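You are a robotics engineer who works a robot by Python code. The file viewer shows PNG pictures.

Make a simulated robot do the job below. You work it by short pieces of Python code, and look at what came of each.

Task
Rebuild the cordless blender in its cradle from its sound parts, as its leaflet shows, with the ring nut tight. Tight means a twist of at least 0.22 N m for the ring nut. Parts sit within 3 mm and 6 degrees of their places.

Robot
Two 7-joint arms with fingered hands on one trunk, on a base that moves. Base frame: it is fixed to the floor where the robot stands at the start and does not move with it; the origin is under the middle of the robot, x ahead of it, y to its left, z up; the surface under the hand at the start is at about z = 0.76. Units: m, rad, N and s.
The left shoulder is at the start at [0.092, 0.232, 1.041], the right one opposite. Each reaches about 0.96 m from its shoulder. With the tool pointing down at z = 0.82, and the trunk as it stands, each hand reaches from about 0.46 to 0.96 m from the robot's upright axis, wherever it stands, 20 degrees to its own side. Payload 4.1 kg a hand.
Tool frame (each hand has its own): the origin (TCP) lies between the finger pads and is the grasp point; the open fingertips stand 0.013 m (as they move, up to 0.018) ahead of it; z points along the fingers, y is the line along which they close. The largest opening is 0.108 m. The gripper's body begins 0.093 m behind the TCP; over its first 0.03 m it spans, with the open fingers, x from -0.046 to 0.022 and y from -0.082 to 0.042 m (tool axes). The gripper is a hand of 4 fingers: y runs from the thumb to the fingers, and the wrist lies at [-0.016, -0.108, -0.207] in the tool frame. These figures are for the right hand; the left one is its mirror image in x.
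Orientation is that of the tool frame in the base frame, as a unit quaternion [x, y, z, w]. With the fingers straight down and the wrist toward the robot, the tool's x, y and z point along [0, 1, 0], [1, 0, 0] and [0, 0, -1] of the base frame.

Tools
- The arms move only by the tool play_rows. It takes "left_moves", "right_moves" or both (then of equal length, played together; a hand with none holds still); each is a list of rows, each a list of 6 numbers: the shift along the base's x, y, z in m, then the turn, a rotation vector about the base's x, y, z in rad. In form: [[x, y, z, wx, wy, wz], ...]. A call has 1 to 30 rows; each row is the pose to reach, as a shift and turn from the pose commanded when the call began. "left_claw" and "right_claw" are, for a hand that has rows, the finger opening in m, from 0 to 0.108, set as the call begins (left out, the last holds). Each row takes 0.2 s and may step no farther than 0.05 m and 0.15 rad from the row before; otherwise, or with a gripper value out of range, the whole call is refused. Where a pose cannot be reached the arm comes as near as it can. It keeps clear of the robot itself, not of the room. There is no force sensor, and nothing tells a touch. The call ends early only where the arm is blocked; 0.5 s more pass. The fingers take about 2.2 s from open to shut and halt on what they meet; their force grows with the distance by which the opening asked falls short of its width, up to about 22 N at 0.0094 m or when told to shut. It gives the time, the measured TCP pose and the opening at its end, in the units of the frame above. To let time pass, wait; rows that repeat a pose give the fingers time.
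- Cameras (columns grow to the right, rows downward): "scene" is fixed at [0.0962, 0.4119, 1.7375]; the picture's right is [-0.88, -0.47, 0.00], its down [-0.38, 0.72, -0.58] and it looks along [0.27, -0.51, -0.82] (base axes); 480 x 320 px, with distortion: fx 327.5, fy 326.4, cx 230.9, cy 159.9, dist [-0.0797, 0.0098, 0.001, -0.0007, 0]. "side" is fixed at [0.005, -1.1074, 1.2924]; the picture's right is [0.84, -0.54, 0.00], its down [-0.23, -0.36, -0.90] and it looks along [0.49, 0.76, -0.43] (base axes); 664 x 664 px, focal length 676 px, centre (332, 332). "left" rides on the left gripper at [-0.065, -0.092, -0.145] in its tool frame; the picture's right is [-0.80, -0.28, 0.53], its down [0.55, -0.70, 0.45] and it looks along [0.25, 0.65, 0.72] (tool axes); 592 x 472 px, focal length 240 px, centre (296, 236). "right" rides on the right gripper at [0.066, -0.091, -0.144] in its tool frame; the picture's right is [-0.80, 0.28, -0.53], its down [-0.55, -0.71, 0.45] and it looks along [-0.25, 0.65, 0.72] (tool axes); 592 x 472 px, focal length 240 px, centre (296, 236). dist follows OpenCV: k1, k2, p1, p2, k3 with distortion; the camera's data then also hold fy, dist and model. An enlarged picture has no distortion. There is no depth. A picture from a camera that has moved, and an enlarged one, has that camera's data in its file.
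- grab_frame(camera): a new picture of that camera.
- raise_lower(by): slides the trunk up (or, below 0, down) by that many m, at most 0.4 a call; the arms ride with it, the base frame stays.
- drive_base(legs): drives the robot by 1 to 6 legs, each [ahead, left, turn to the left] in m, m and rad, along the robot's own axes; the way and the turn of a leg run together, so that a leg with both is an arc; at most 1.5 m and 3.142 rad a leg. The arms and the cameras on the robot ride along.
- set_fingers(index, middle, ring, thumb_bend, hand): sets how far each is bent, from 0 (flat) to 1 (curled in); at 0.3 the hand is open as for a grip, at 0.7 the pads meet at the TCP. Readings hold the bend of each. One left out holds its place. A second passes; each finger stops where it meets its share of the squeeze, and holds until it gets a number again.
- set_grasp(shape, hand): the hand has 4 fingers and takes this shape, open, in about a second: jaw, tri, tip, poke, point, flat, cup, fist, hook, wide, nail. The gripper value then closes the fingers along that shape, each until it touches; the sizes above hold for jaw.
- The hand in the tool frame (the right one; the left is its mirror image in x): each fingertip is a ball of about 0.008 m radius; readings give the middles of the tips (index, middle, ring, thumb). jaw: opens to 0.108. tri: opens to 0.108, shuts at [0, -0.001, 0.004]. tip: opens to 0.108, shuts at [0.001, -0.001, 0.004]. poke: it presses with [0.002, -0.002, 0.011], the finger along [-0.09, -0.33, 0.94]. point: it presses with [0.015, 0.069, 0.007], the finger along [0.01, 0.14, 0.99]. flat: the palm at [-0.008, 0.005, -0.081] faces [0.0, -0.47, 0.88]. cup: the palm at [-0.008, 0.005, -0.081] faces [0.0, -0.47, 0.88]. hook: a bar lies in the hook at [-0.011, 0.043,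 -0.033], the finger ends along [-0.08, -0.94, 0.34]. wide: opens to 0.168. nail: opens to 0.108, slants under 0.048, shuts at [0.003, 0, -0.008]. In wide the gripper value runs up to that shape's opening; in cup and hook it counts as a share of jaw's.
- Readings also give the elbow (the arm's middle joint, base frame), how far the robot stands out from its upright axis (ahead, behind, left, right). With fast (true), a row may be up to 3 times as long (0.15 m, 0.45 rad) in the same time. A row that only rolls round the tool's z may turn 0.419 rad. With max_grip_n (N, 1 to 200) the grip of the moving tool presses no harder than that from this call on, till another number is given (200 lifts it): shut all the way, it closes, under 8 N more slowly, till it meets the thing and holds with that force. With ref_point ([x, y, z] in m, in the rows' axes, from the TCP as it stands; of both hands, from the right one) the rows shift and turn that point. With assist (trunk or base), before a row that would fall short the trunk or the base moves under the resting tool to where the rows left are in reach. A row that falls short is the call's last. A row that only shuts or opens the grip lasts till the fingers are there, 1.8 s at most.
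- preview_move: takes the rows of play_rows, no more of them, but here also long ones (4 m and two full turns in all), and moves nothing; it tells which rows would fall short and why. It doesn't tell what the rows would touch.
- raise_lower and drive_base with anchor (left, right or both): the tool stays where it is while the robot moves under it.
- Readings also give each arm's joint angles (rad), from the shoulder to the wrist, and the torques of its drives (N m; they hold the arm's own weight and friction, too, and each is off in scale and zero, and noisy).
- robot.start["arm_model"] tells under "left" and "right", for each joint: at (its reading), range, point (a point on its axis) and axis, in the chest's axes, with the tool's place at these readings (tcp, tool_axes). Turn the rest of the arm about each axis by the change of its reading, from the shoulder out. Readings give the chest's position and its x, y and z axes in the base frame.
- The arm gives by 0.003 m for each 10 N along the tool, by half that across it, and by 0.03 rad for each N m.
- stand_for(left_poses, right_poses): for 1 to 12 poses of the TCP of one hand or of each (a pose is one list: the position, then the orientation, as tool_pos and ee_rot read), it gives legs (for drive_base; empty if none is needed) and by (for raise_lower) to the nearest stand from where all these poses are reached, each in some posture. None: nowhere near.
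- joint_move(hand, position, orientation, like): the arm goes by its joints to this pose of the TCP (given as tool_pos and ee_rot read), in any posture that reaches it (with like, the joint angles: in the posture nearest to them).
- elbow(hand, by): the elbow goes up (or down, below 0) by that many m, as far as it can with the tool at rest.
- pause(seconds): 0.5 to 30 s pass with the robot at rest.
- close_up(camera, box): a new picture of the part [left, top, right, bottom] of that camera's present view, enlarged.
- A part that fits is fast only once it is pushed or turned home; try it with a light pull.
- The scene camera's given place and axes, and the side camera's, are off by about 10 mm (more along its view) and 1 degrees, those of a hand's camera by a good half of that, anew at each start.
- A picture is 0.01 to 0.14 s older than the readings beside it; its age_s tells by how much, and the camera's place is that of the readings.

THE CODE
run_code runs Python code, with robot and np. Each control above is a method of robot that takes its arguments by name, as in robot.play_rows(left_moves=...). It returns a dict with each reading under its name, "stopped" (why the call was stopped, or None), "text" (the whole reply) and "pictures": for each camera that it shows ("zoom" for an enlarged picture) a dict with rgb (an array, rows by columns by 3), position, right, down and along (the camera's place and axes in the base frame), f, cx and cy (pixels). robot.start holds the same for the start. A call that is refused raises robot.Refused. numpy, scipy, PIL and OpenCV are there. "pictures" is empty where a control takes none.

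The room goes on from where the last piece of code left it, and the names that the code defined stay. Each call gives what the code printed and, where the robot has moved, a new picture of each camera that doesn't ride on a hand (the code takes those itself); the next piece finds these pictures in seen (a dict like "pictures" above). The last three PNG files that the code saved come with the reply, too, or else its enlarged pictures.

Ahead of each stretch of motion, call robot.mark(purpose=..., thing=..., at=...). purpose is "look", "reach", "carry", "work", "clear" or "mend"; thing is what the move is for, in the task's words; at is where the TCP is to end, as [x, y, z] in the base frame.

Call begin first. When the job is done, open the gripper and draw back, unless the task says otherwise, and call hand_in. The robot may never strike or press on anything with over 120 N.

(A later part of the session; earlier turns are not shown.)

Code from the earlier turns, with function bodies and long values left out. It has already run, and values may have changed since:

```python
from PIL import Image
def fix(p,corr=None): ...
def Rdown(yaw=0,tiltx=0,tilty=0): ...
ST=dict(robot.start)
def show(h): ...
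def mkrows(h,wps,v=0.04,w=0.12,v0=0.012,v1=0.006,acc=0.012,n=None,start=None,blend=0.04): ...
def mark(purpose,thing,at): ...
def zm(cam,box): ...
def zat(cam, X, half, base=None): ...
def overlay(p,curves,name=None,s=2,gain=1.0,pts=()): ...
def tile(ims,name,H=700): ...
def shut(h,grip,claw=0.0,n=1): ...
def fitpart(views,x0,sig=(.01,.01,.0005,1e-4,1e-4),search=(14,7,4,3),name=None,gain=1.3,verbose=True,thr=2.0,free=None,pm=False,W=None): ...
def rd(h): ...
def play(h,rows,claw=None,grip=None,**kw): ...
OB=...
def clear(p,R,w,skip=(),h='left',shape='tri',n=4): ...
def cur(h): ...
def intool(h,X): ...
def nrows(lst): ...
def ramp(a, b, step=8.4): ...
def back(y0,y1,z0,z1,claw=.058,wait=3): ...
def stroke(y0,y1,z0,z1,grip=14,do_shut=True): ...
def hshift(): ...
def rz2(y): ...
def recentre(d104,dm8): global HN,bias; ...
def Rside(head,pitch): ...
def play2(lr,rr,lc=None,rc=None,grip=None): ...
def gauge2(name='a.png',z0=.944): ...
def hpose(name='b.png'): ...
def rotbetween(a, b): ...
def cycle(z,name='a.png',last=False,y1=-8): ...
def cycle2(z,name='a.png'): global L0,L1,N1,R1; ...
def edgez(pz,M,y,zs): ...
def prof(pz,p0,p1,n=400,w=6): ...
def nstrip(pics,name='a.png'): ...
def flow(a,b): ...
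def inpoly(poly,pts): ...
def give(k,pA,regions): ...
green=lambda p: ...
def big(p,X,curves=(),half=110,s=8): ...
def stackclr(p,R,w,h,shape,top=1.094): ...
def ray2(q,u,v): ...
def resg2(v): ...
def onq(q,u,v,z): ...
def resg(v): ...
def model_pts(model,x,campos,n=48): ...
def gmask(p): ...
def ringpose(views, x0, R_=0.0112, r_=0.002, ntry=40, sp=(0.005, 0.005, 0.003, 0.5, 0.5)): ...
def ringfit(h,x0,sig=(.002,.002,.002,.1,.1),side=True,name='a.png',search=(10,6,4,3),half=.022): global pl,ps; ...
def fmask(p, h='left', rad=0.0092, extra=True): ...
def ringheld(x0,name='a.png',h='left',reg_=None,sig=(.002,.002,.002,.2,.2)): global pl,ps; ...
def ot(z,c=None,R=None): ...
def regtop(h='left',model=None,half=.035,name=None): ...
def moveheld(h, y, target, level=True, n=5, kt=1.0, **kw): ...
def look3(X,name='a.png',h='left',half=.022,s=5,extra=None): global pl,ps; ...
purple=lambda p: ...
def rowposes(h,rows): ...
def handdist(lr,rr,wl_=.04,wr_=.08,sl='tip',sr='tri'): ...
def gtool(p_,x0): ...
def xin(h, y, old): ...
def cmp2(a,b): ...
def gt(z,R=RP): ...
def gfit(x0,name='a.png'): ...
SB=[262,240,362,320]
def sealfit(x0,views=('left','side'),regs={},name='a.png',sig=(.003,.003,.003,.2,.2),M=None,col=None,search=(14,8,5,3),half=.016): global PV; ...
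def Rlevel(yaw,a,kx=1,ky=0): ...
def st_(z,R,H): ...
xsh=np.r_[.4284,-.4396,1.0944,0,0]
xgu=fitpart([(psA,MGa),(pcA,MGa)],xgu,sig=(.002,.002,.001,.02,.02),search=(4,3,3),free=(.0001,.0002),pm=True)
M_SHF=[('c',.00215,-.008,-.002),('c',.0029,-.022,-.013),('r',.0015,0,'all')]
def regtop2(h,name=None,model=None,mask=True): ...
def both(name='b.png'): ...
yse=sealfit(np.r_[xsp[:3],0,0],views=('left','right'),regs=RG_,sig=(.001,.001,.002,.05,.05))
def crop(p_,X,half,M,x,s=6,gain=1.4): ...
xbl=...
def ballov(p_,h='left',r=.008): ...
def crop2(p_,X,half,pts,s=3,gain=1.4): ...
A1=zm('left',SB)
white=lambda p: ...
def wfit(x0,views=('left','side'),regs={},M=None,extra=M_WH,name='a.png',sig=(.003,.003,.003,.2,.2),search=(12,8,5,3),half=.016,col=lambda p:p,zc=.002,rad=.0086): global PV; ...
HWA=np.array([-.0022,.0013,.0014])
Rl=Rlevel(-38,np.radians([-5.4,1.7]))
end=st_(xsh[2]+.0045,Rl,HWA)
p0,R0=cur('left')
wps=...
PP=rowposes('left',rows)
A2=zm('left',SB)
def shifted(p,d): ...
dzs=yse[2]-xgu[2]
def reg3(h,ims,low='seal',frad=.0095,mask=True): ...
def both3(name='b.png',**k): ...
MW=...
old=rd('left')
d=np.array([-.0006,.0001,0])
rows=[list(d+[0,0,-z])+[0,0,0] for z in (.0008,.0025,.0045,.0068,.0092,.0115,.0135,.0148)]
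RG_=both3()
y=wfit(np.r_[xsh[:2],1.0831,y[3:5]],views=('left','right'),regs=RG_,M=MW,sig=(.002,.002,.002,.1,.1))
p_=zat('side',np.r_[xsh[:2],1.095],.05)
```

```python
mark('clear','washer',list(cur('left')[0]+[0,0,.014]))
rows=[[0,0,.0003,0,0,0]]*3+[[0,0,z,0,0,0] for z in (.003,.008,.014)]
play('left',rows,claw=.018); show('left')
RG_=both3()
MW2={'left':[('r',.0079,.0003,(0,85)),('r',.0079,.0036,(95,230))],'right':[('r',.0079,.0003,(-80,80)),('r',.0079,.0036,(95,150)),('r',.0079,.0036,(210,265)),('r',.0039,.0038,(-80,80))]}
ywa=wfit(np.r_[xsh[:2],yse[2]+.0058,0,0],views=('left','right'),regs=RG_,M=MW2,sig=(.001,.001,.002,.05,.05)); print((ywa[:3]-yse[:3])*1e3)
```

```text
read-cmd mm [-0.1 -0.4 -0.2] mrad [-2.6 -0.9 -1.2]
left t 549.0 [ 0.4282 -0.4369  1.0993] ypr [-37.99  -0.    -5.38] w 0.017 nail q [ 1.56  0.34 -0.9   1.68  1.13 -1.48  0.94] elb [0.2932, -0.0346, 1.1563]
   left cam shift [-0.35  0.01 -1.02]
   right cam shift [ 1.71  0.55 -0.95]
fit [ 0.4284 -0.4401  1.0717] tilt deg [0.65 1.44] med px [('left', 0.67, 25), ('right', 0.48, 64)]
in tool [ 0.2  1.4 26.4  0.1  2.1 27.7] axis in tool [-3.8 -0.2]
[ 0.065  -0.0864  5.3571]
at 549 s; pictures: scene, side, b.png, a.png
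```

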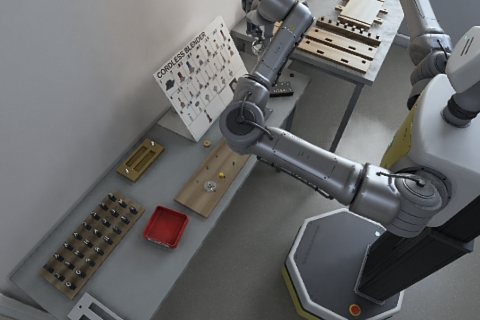

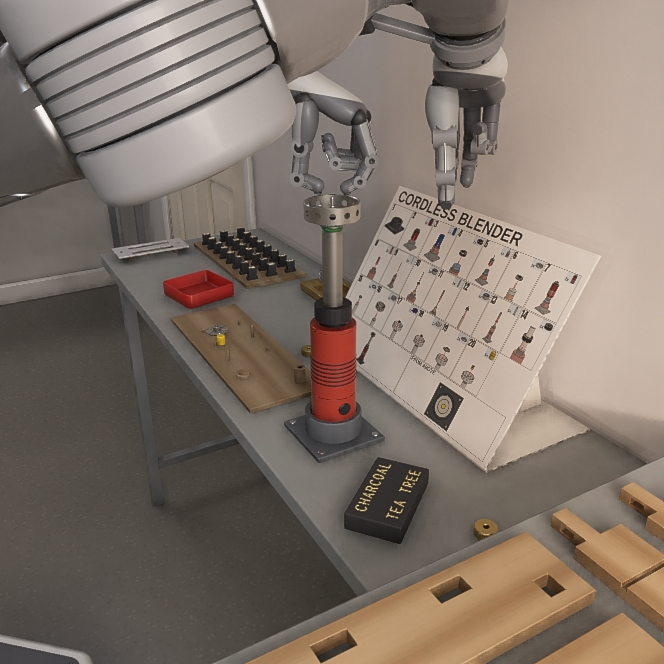

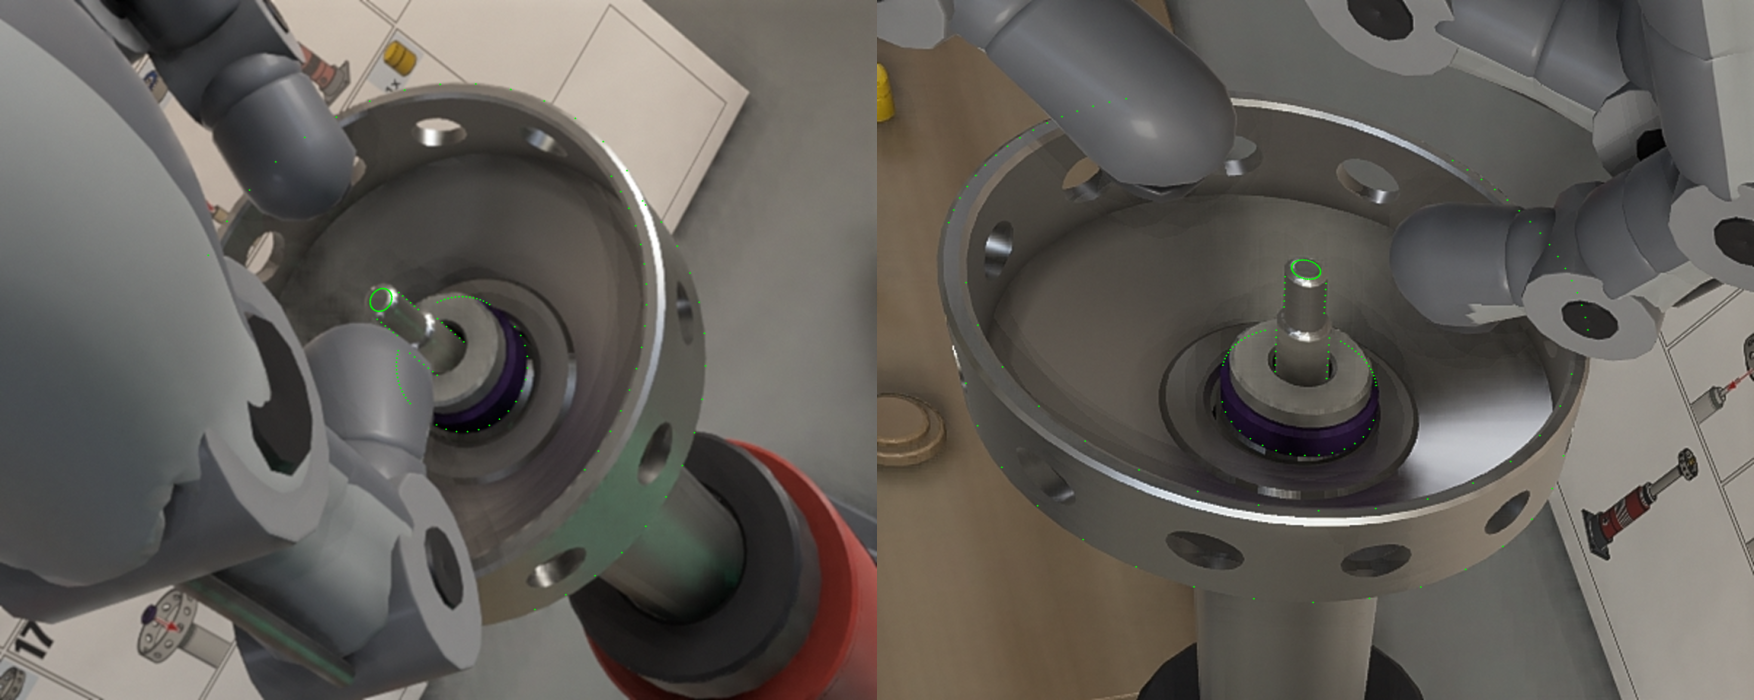

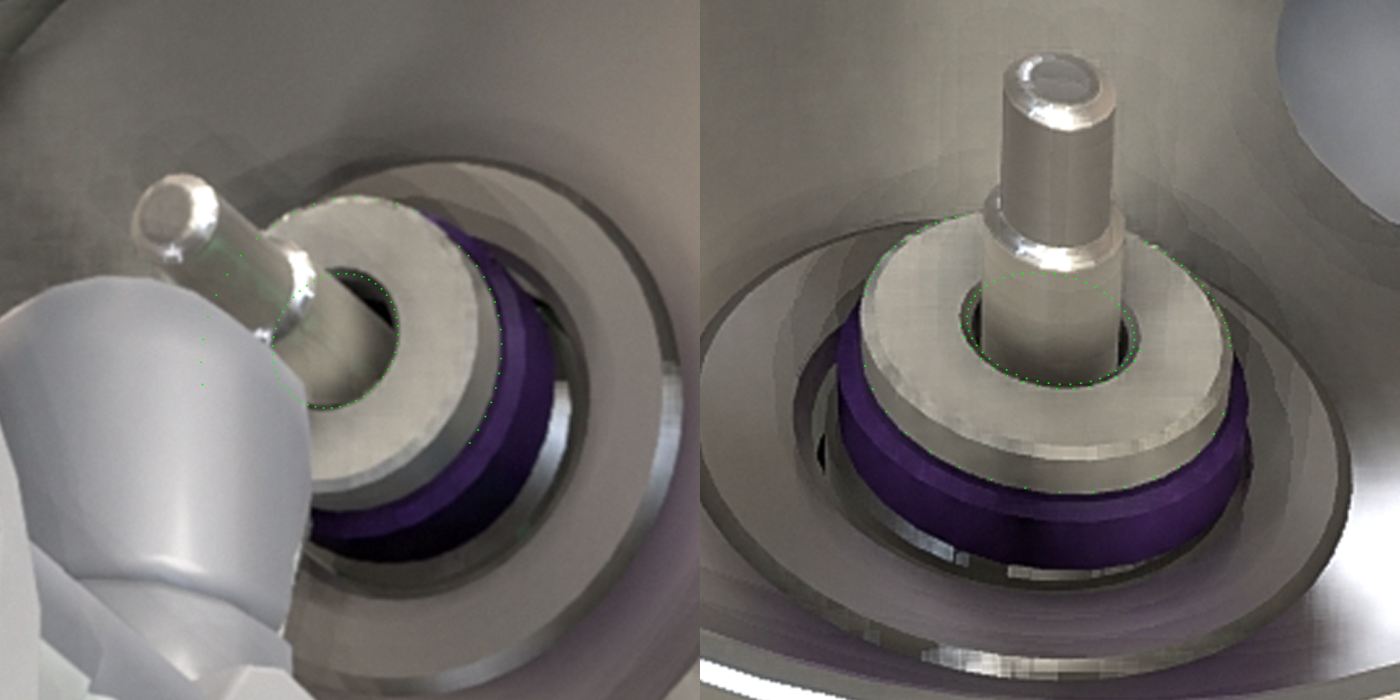

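```python
a=zm('side',[385,310,505,430]); b=zm('side',[410,325,470,385]); c=zm('side',[445,335,505,395])
tile([overlay(a,[],s=2,gain=1.3),overlay(c,[],s=2,gain=1.3)],'c.png')
Rw=Rdown(-38); HB=np.array([-.0020,.0006,0])
pb=np.r_[xbl[:2],0]-Rw@HB; pb[2]=.7754
p0,R0=cur('left')
wps=[(p0+[0,0,.012],R0),(np.array([.43,-.34,1.105]),Rdown(-38,0,-3)),(np.array([pb[0],pb[1]-.03,.86]),Rw),(pb+[0,0,.035],Rw),(pb+[0,0,.008],Rw)]
rows=mkrows('left',wps,v0=.006); print(len(rows))
PP=rowposes('left',rows); print([stackclr(p,R,.018,'left','tip') for p,R in PP])
OB.pop('washer',None)
print([clear(p,R,.018,skip=('blade','hub','shaftin'),shape='tip',n=1)[0] for p,R in PP[-8:]], clear(pb+[0,0,.01],Rw,.018,skip=('blade','hub'),shape='tip'))
```

```text
17
[6, 8, 12, 40, 66, 92, 119, 147, 175, 203, 231, 259, 284, 301, 309, 309, 309]
[(137, 'coupeg'), (114, 'cap'), (86, 'pegs'), (61, 'cap'), (42, 'cap'), (25, 'pegb'), (11, 'pegb'), (5, 'pegb')] [(6, 'pegb'), (27, 'cap'), (34, 'pegs'), (42, 'pegc')]
at 549 s; pictures: c.png
```

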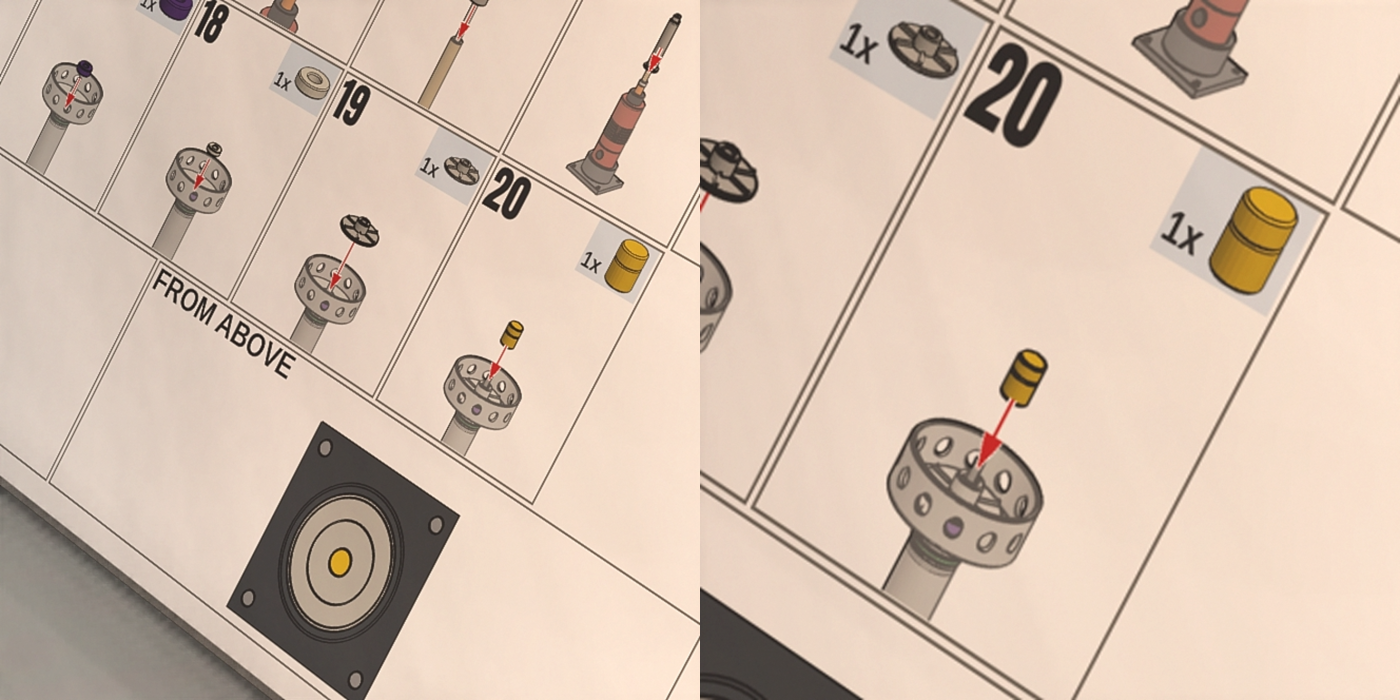

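```python
mark('reach','blade',list(pb))
play('left',rows); show('left'); print(ST['left_fingertips'])
M_BD=[('r',.0206,0.0016,'all'),('r',.0063,.010,'back'),('r',.0038,.010,'all')]
pl=fmask(zat('left',xbl[:3]+[0,0,.006],.03),rad=.0086,extra=True); ps=zat('side',xbl[:3],.03)
yb=fitpart([(pl,M_BD)],xbl,sig=(.003,.003,.0002,1e-5,1e-5),search=(16,10,5,3),free=(.0005,.0005),pm=True); print(intool('left',yb))
tile([crop2(pl,yb[:3]+[0,0,.008],.03,[ballov(pl),model_pts(M_BD,yb,fix(pl)['position'])[0]],s=3),crop2(ps,xbl[:3]+[0,0,.012],.03,[ballov(ps),model_pts(M_BD,xbl,fix(ps)['position'])[0]],s=4)],'a.png')
```

```text
read-cmd mm [-1.4  0.9  1.4] mrad [-1.9  4.3 -4.7]
left t 552.8 [ 0.4198 -0.0545  0.7834] ypr [-38.01   0.    -0.  ] w 0.017 nail q [ 0.68  1.03 -0.9   2.09  0.86 -1.    0.5 ] elb [0.1075, 0.2728, 0.9821]
[[-0.0025, 0.0169, -0.0065], [0.0102, -0.0037, -0.0504], [0.0272, -0.0084, -0.0604], [-0.0014, -0.0187, -0.0098]]
fit [ 0.4198 -0.0576  0.7683] tilt deg [-0. -0.] med px [('left', 0.39, 98)]
[('r', 0.021, 0.0016, 'all'), ('r', 0.0064, 0.0101, 'back'), ('r', 0.0041, 0.01, 'all')]
[-2.4  3.1 15.4 -2.5  1.8 15.1]
at 553 s; pictures: scene, side, a.png
```

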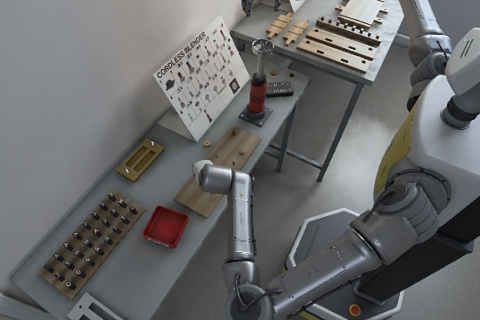

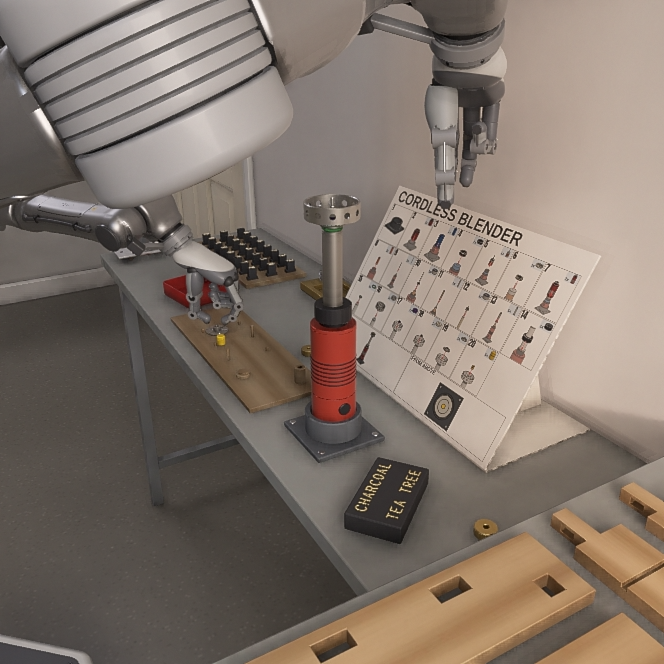

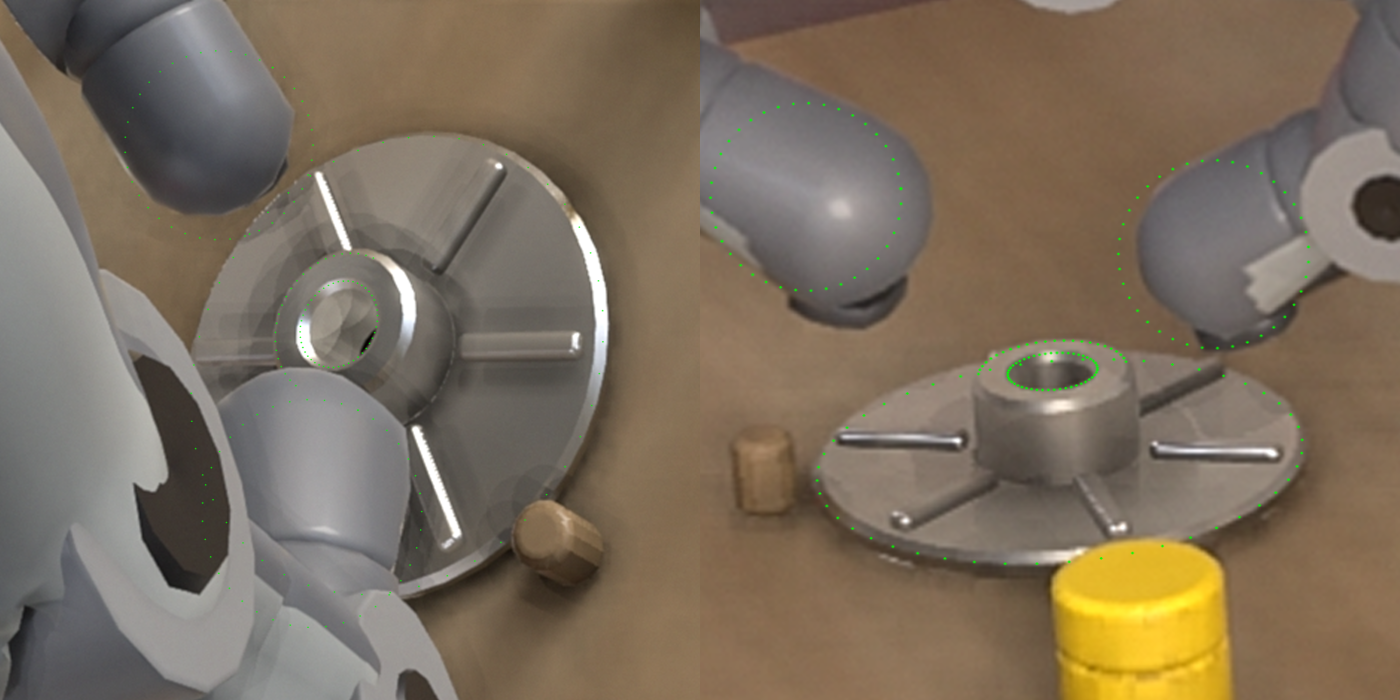

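```python
p0,R0=cur('left'); pg=p0+R0@np.array([.0003,-.0002,0]); pg[2]=p0[2]-.0082
rows=mkrows('left',[(pg,R0)],v=.004,v0=.003,v1=.002,acc=.003); print(len(rows))
play('left',rows); show('left')
ps=zat('side',xbl[:3],.03); pl=zat('left',xbl[:3]+[0,0,.006],.03)
tile([crop2(ps,xbl[:3]+[0,0,.010],.025,[],s=4),crop2(pl,xbl[:3]+[0,0,.010],.025,[],s=2)],'a.png')
```

```text
3
  read-cmd mm [ 1.2  0.6 -0.1] mrad [-1.9  4.3 -2. ]
left t 553.8 [ 0.4198 -0.0542  0.7752] ypr [-38.01   0.    -0.  ] w 0.017 nail q [ 0.66  1.02 -0.91  2.08  0.85 -0.99  0.49] elb [0.1032, 0.272, 0.9801]
at 554 s; pictures: scene, side, a.png
```

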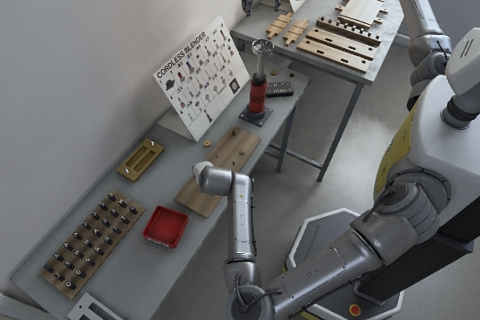

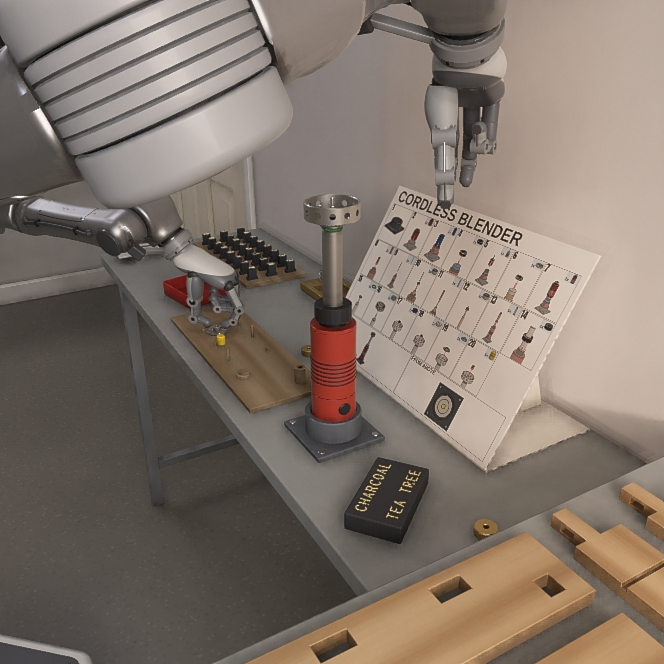

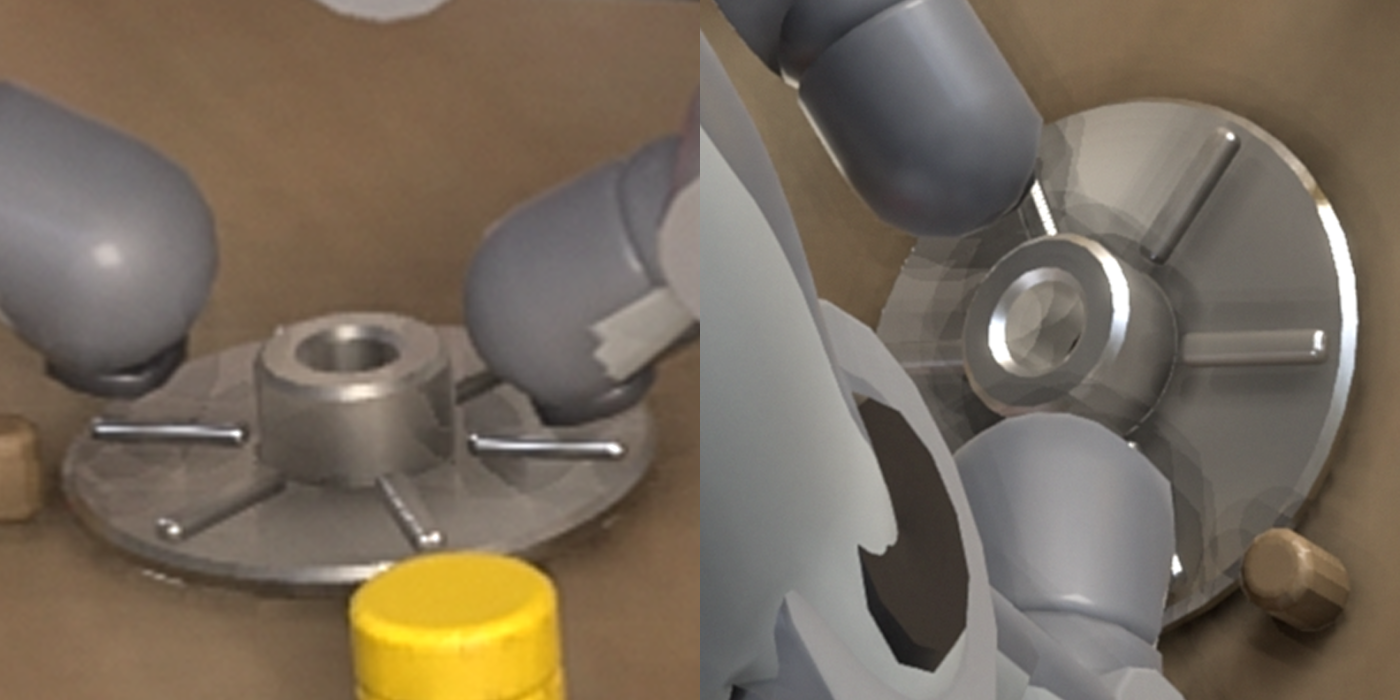

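```python
shut('left',6)
ps=zat('side',xbl[:3],.03); pl=zat('left',xbl[:3]+[0,0,.006],.03); A0=zm('left',SB)
tile([crop2(ps,xbl[:3]+[0,0,.010],.025,[model_pts(M_BD,xbl,fix(ps)['position'])[0]],s=4),crop2(pl,xbl[:3]+[0,0,.010],.025,[],s=2)],'a.png')
```

```text
read-cmd mm [-0.2 -0.8  0.9] mrad [-1.9  4.3 -2. ]
left t 555.1 [ 0.4198 -0.0542  0.7752] ypr [-38.01   0.    -0.  ] w 0.0054 nail q [ 0.66  1.02 -0.91  2.08  0.85 -0.99  0.49] elb [0.1019, 0.2716, 0.98]
[[-0.0023, 0.0103, -0.0072], [0.0084, -0.0042, -0.0568], [0.0268, -0.0077, -0.0655], [-0.0019, -0.012, -0.0094]] [0.73, 0.96, 0.98, 0.29]
at 555 s; pictures: scene, side, a.png
```

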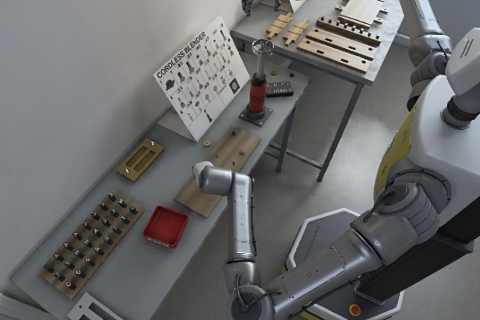

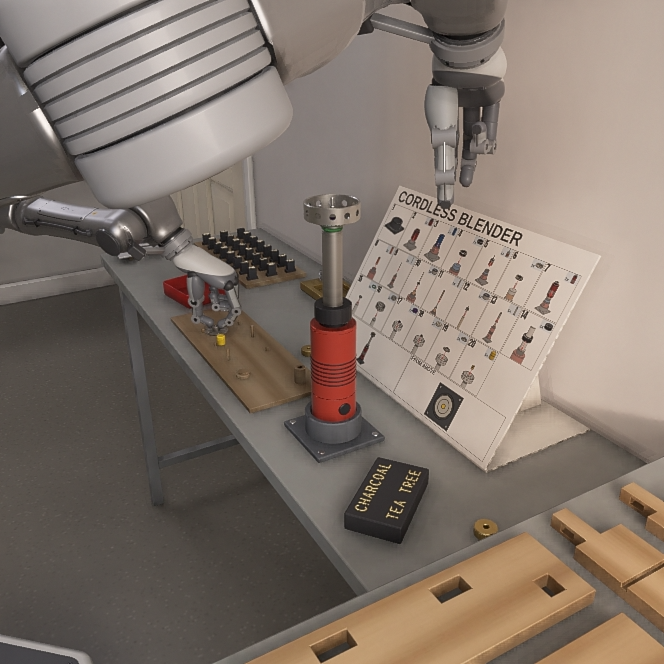

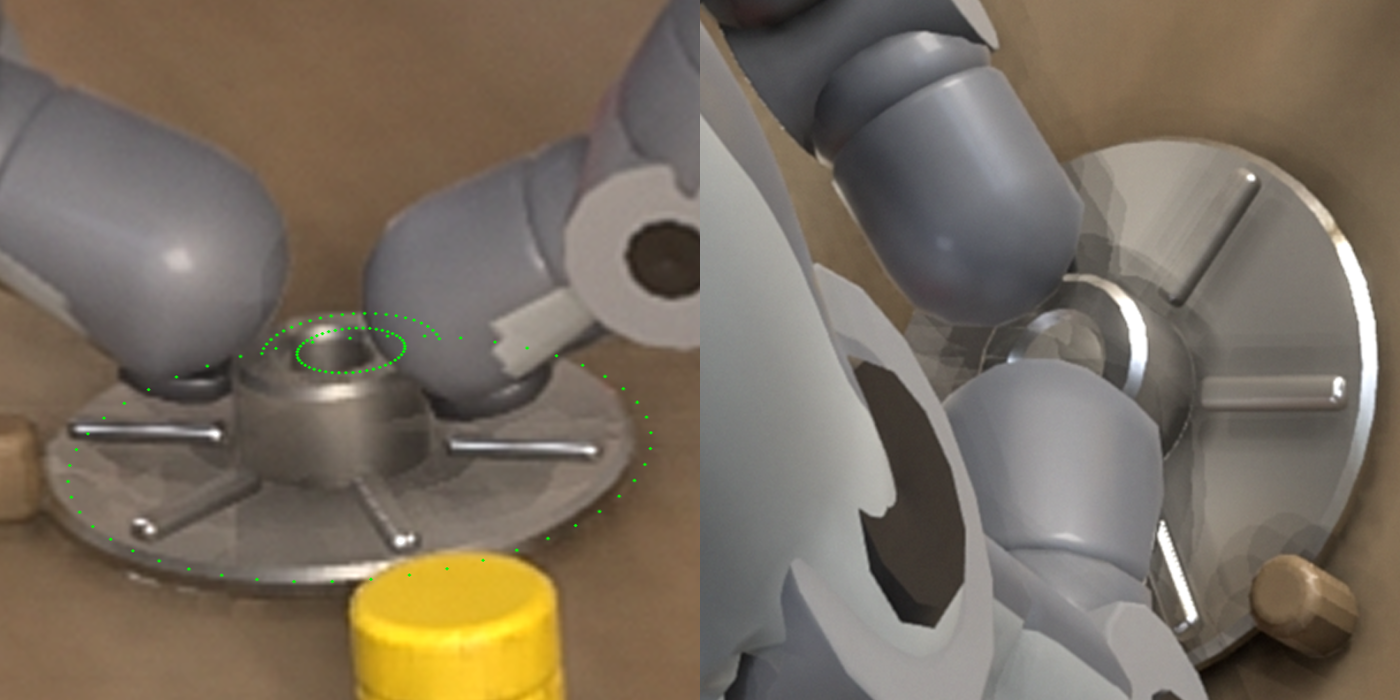

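```python
mark('carry','blade',[xsh[0],xsh[1],1.0855])
d=np.array([.0014,-.0005,0])
rows=[list(d*k+[0,0,z])+[0,0,0] for k,z in ((.6,.0015),(1,.005),(1,.011),(1,.018),(1,.024),(1,.026))]
play('left',rows); show('left'); print(ST['left_fingertips'])
A1=zm('left',SB)
MB={'left':[('r',.021,.0014,(0,60)),('r',.021,.0014,(60,160)),('r',.0068,.002,(30,85))],'side':[('r',.021,.0002,(-85,85)),('r',.021,.0014,(95,130)),('r',.021,.0014,(230,265)),('c',.0069,.003,.006)]}
XB=[('r',.0038,.010,'all'),('r',.0064,.010,'all')]
y=wfit(np.r_[xbl[:3]+[0,0,.0255],0,0],M=MB,extra=XB,half=.026,zc=.004,search=(16,10,5,3))
Image.fromarray(cmp2(A0,A1)).save('c.png')
```

```text
read-cmd mm [0.3 0.6 1.6] mrad [-1.9  4.3 -2. ]
left t 556.6 [ 0.4212 -0.0547  0.8012] ypr [-38.01   0.    -0.  ] w 0.0059 nail q [ 0.7   1.05 -0.88  2.12  0.89 -1.02  0.5 ] elb [0.1107, 0.2726, 0.9937]
[[-0.0037, 0.0112, -0.0076], [0.0089, -0.0032, -0.059], [0.0268, -0.0073, -0.0671], [-0.0019, -0.012, -0.0094]]
fit [ 0.4189 -0.0567  0.7942] tilt deg [ 2.74 -3.94] med px [('left', 0.42, 44), ('side', 0.71, 58)]
in tool [-3.8 -1.   7.5 -3.  -0.7  7. ] axis in tool [-1.5  4.5]
at 557 s; pictures: scene, side, a.png, c.png
```

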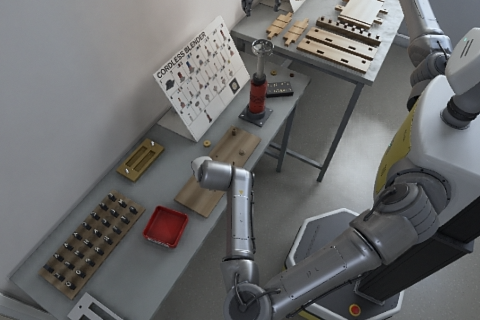

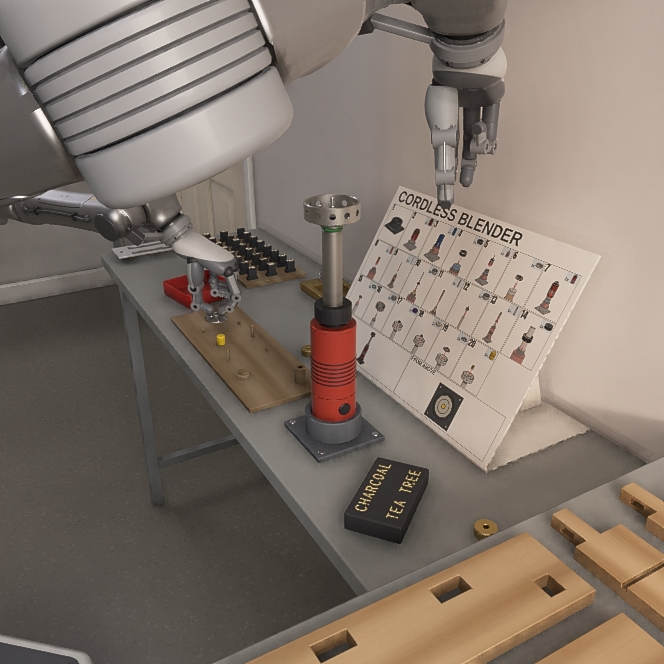

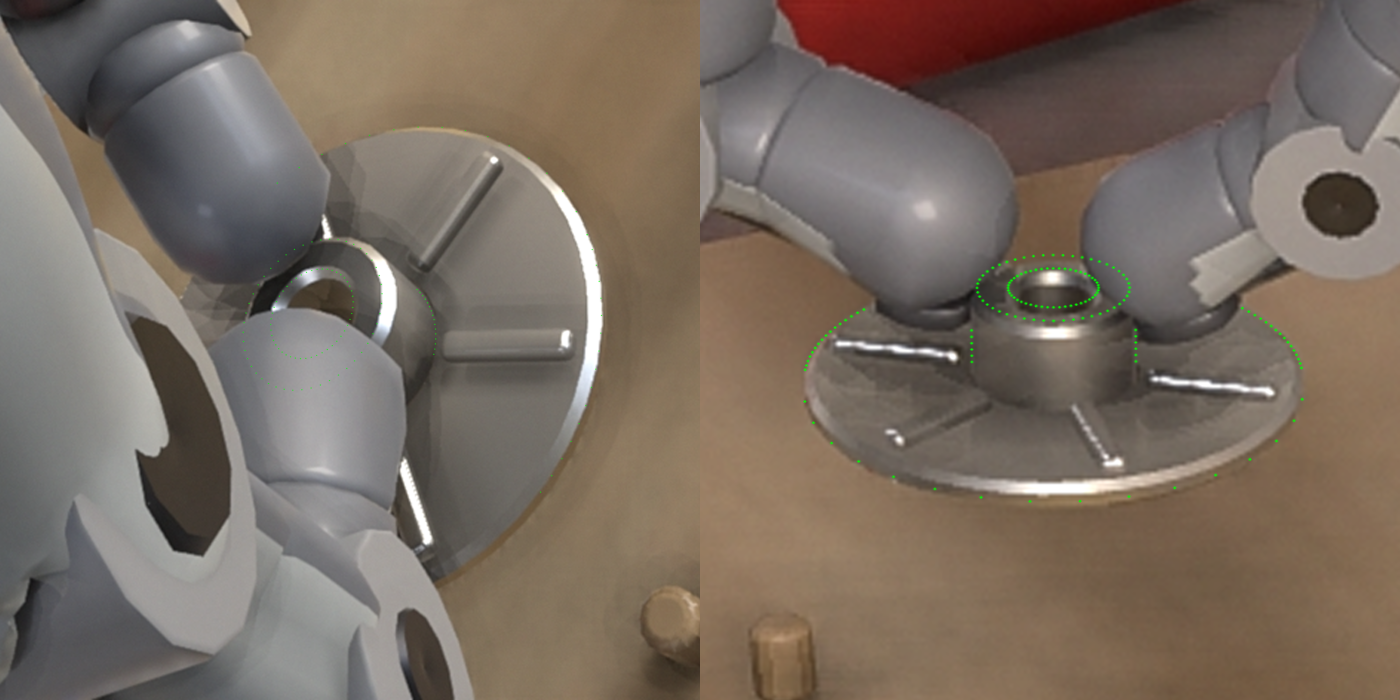

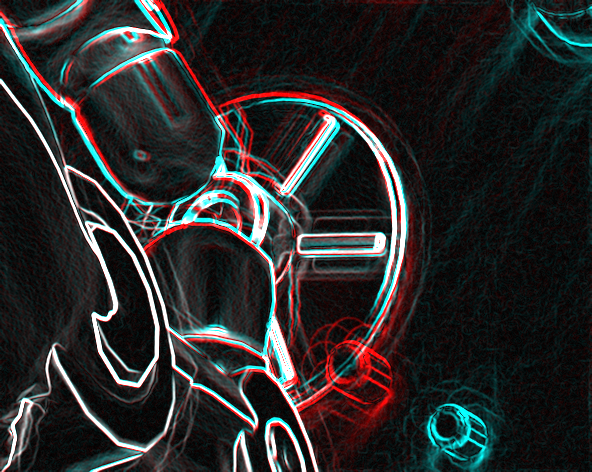

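```python
HBL=np.array([-.0027,.0001,.0081]); Rl=Rlevel(-38,np.radians([-1.5,4.5]),1,.65)
end=st_(xsh[2]+.004,Rl,HBL); p0,R0=cur('left')
wps=[(np.array([.422,-.09,.88]),R0),(np.array([.428,-.30,1.09]),Rl),(end[0]+[0,.035,.016],Rl),(end[0]+[0,0,.010],Rl),end]
rows=mkrows('left',wps,v=.035,v0=.006,v1=.003,acc=.008); print(len(rows))
PP=rowposes('left',rows); print([stackclr(p,R,.006,'left','tip') for p,R in PP]); print([np.round(p+R@HBL,3) for p,R in PP[-8:]])
old=rd('left')
play('left',rows); show('left')
A2=zm('left',SB)
RG_=both3(low=None)
MB['right']=[('r',.021,.0002,(-85,60)),('r',.021,.0014,(110,250)),('r',.0068,.002,(-70,50))]
y=wfit(np.r_[xsh[:2],xsh[2]+.004,xin('left',y,old)[3:5]],views=('left','side','right'),regs=RG_,M=MB,extra=XB,half=.026,zc=.004,search=(16,10,5,3)); print((y[:3]-xsh[:3])*1e3)
Image.fromarray(cmp2(A1,A2)).save('c.png')
```

```text
20
[309, 302, 292, 275, 254, 230, 207, 183, 159, 136, 112, 90, 64, 39, 20, 18, 15, 11, 8, 4]
[array([ 0.427, -0.317,  1.085]), array([ 0.427, -0.348,  1.096]), array([ 0.428, -0.375,  1.105]), array([ 0.428, -0.398,  1.11 ]), array([ 0.428, -0.418,  1.112]), array([ 0.428, -0.432,  1.109]), array([ 0.428, -0.44 ,  1.104]), array([ 0.428, -0.44 ,  1.098])]
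  read-cmd mm [-1.6 -0.7  0.6] mrad [-3.9  2.1  2.1]
left t 561.1 [ 0.4298 -0.437   1.1064] ypr [-37.95  -2.92  -1.5 ] w 0.0044 nail q [ 1.59  0.35 -0.93  1.71  1.08 -1.49  0.96] elb [0.2935, -0.0392, 1.1647]
   left cam shift [ 0.71 -0.09  0.46]
   right cam shift [0.96 0.63 1.47]
fit [ 0.4274 -0.4391  1.0976] tilt deg [6.16 1.78] med px [('left', 1.0, 41), ('side', 0.81, 51), ('right', 1.13, 34)]
in tool [-1.5 -0.7  8.3 -2.8 -1.   8.8] axis in tool [3.6 6.8]
[-0.9511  0.5367  3.2038]
at 561 s; pictures: scene, side, b.png, a.png, c.png
```

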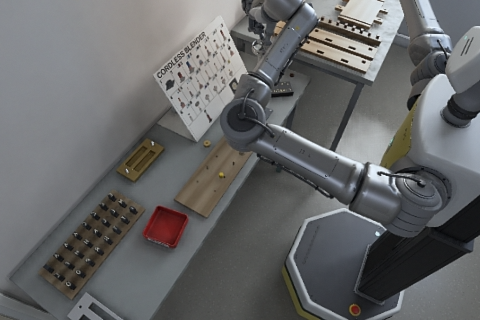

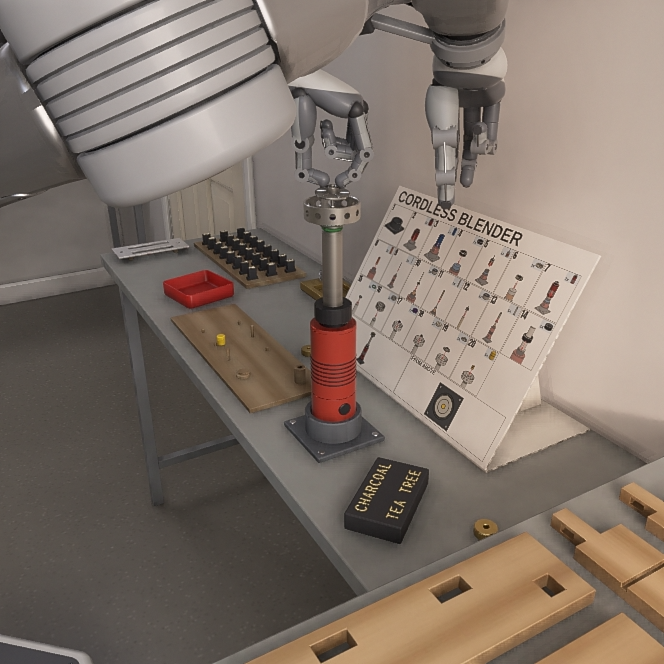

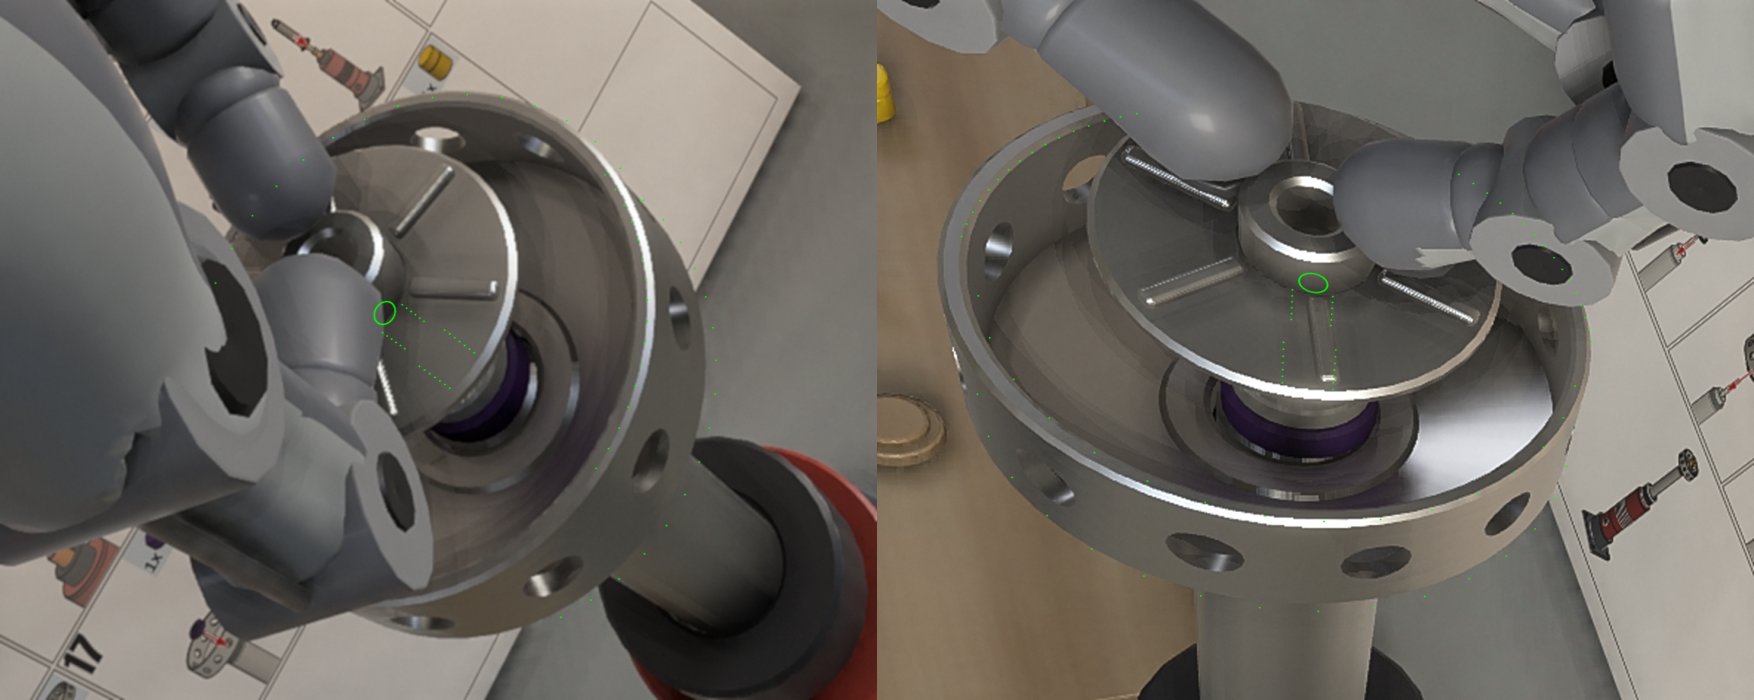

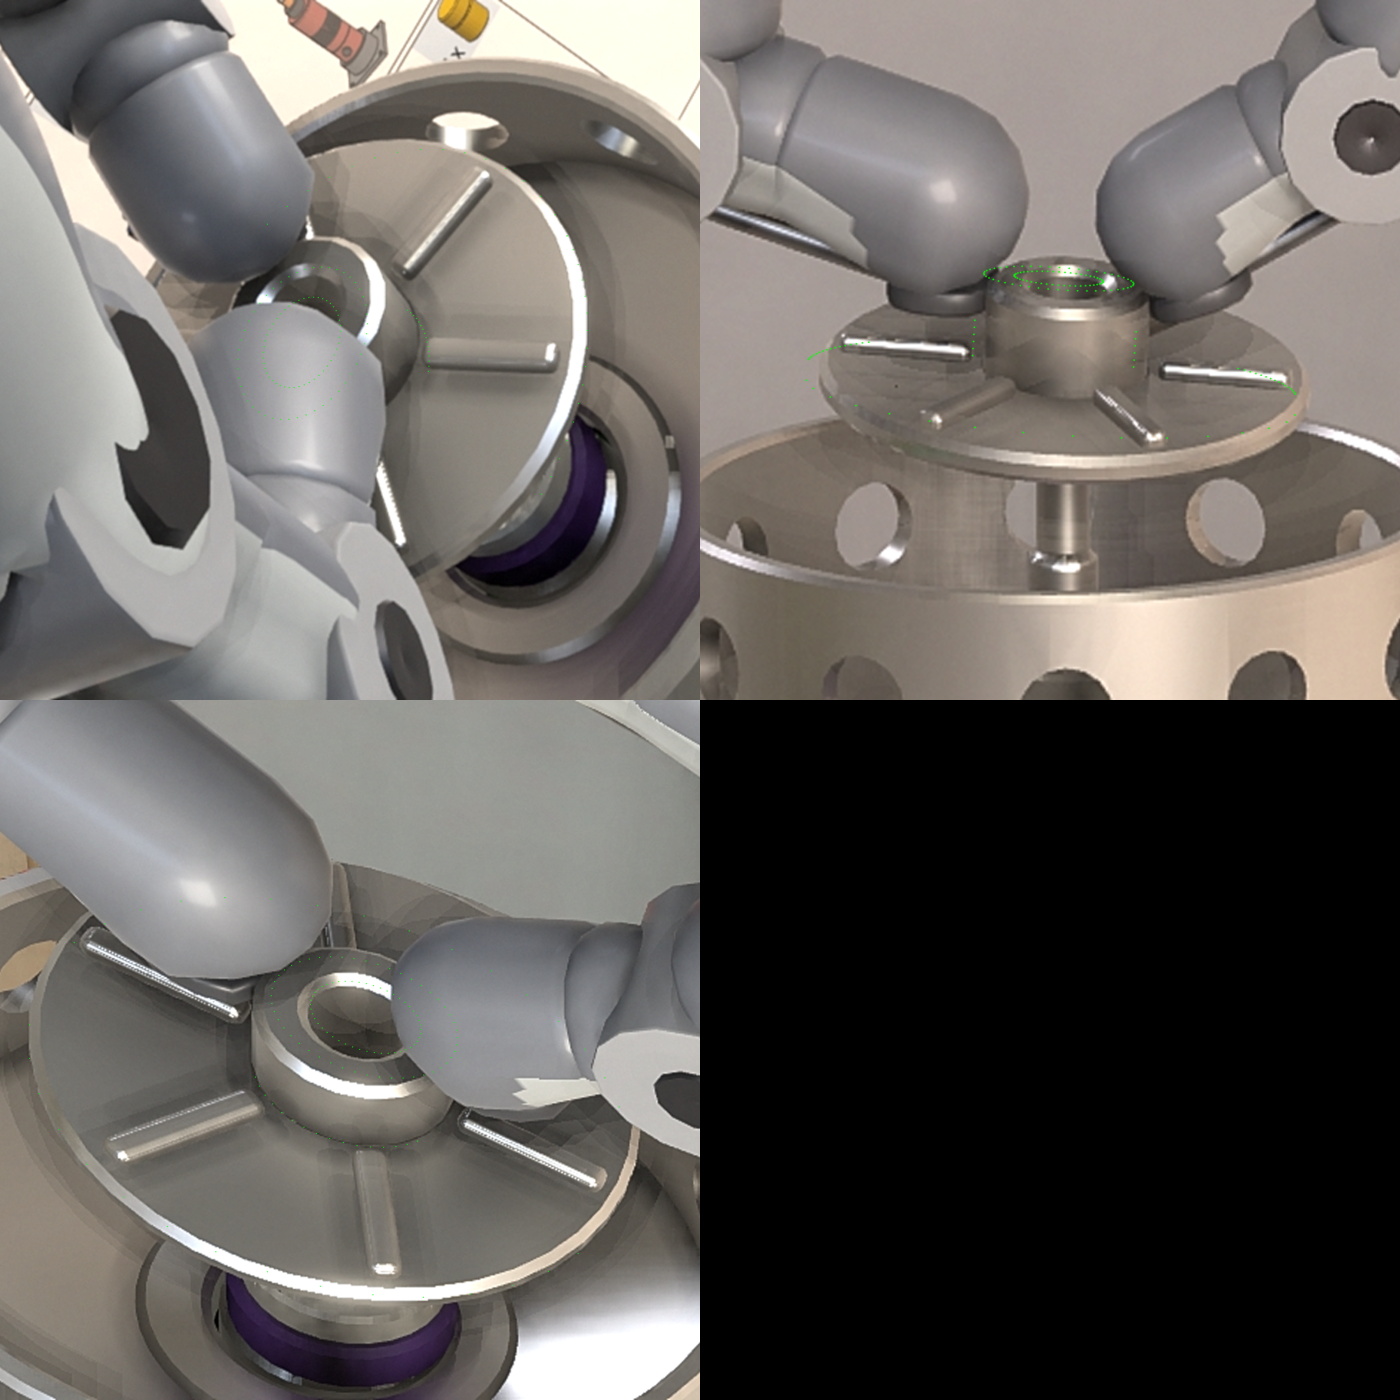

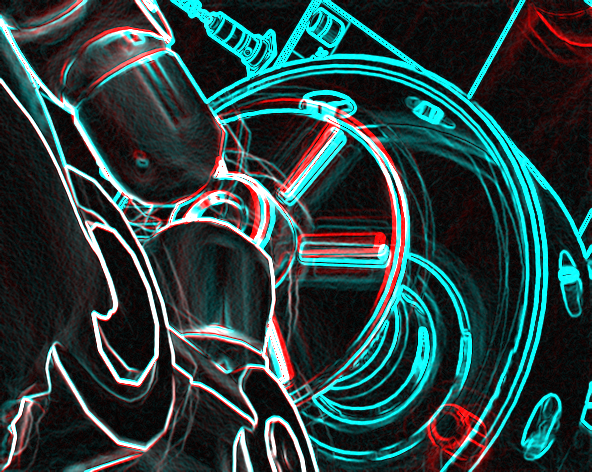

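```python
PRI={'left':np.array([-.0003,.0001,-.0006]),'right':np.array([.0016,.0004,-.0004])}
def reg4(h,ims,frad=.0095,ms=None,msk=None):
    p_=zat(h,np.r_[xsh[:2],1.078],.047); old=np.array(p_['position']); p_['position']=old+PRI[h]
    fmask(p_,rad=frad)
    mg=[('r',.0338,.0274,(60,170)),('r',.0337,.0083,(-30,80)),('r',.0318,.0277,(0,70))] if h=='left' else [('r',.0338,.0274,(220,265)),('r',.0337,.0083,(-80,80)),('r',.0318,.0277,(-80,80))]
    ms=[('r',.0088,.0003+dzs,(-20,80) if h=='left' else (-75,75))]*2 if ms is None else ms
    V=[(p_,mg)]+([(shifted(purple(p_),xgu[:2]-yse[:2]),ms)] if ms else [])
    ya=fitpart(V,xgu,sig=(.001,.001,.001,1e-5,1e-5),search=(7,5,3),verbose=False); d=ya[:3]-xgu[:3]; p_['position']=old+PRI[h]-d; print('  ',h,'cam shift',np.round((PRI[h]-d)*1e3,2))
    ims.append(overlay(p_,[model_pts(mg,xgu,fix(p_)['position'])[0],model_pts(M_SHF,xsh,fix(p_)['position'])[0]]+([model_pts(ms,np.r_[yse[:2],xgu[2],0,0],fix(p_)['position'])[0]] if ms else []),s=2.5))
    return PRI[h]-d
def both4(name='b.png',**k):
    ims=[]; o=dict(left=reg4('left',ims,**k),right=reg4('right',ims,**k)); tile(ims,name); return o
RG_=both4()
MB={'left':[('r',.0208,.0014,(85,160)),('r',.021,.0002,(0,70)),('r',.0068,.002,(30,85)),('r',.0064,.010,(100,200))],
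    'side':[('r',.021,.0002,(-85,85)),('r',.0208,.0014,(95,130)),('r',.0208,.0014,(230,265)),('c',.0069,.003,.006),('r',.0064,.010,(150,210))],
    'right':[('r',.021,.0002,(-85,60)),('r',.0208,.0014,(150,180)),('r',.0208,.0014,(235,265)),('r',.0068,.002,(-70,50)),('r',.0064,.010,(160,260))]}
y=wfit(np.r_[xsh[:2]+[.0003,-.0003],xsh[2]+.003,np.radians([1.5,-2.5])],views=('left','side','right'),regs=RG_,M=MB,extra=[XB[0]],half=.026,zc=.004,search=(10,6,4,3),sig=(.002,.002,.002,.06,.06)); print((y[:3]-xsh[:3])*1e3)
```

```text
left cam shift [-0.1  -0.54 -0.84]
   right cam shift [ 1.85  0.69 -0.86]
fit [ 0.4281 -0.4401  1.0974] tilt deg [ 3.51 -1.54] med px [('left', 1.01, 43), ('side', 0.76, 69), ('right', 1.3, 53)]
in tool [-1.8  0.5  8.5 -3.2  0.2  9.1] axis in tool [-0.7  6.7]
[-0.2506 -0.5088  3.0438]
at 561 s; pictures: b.png, a.png
```

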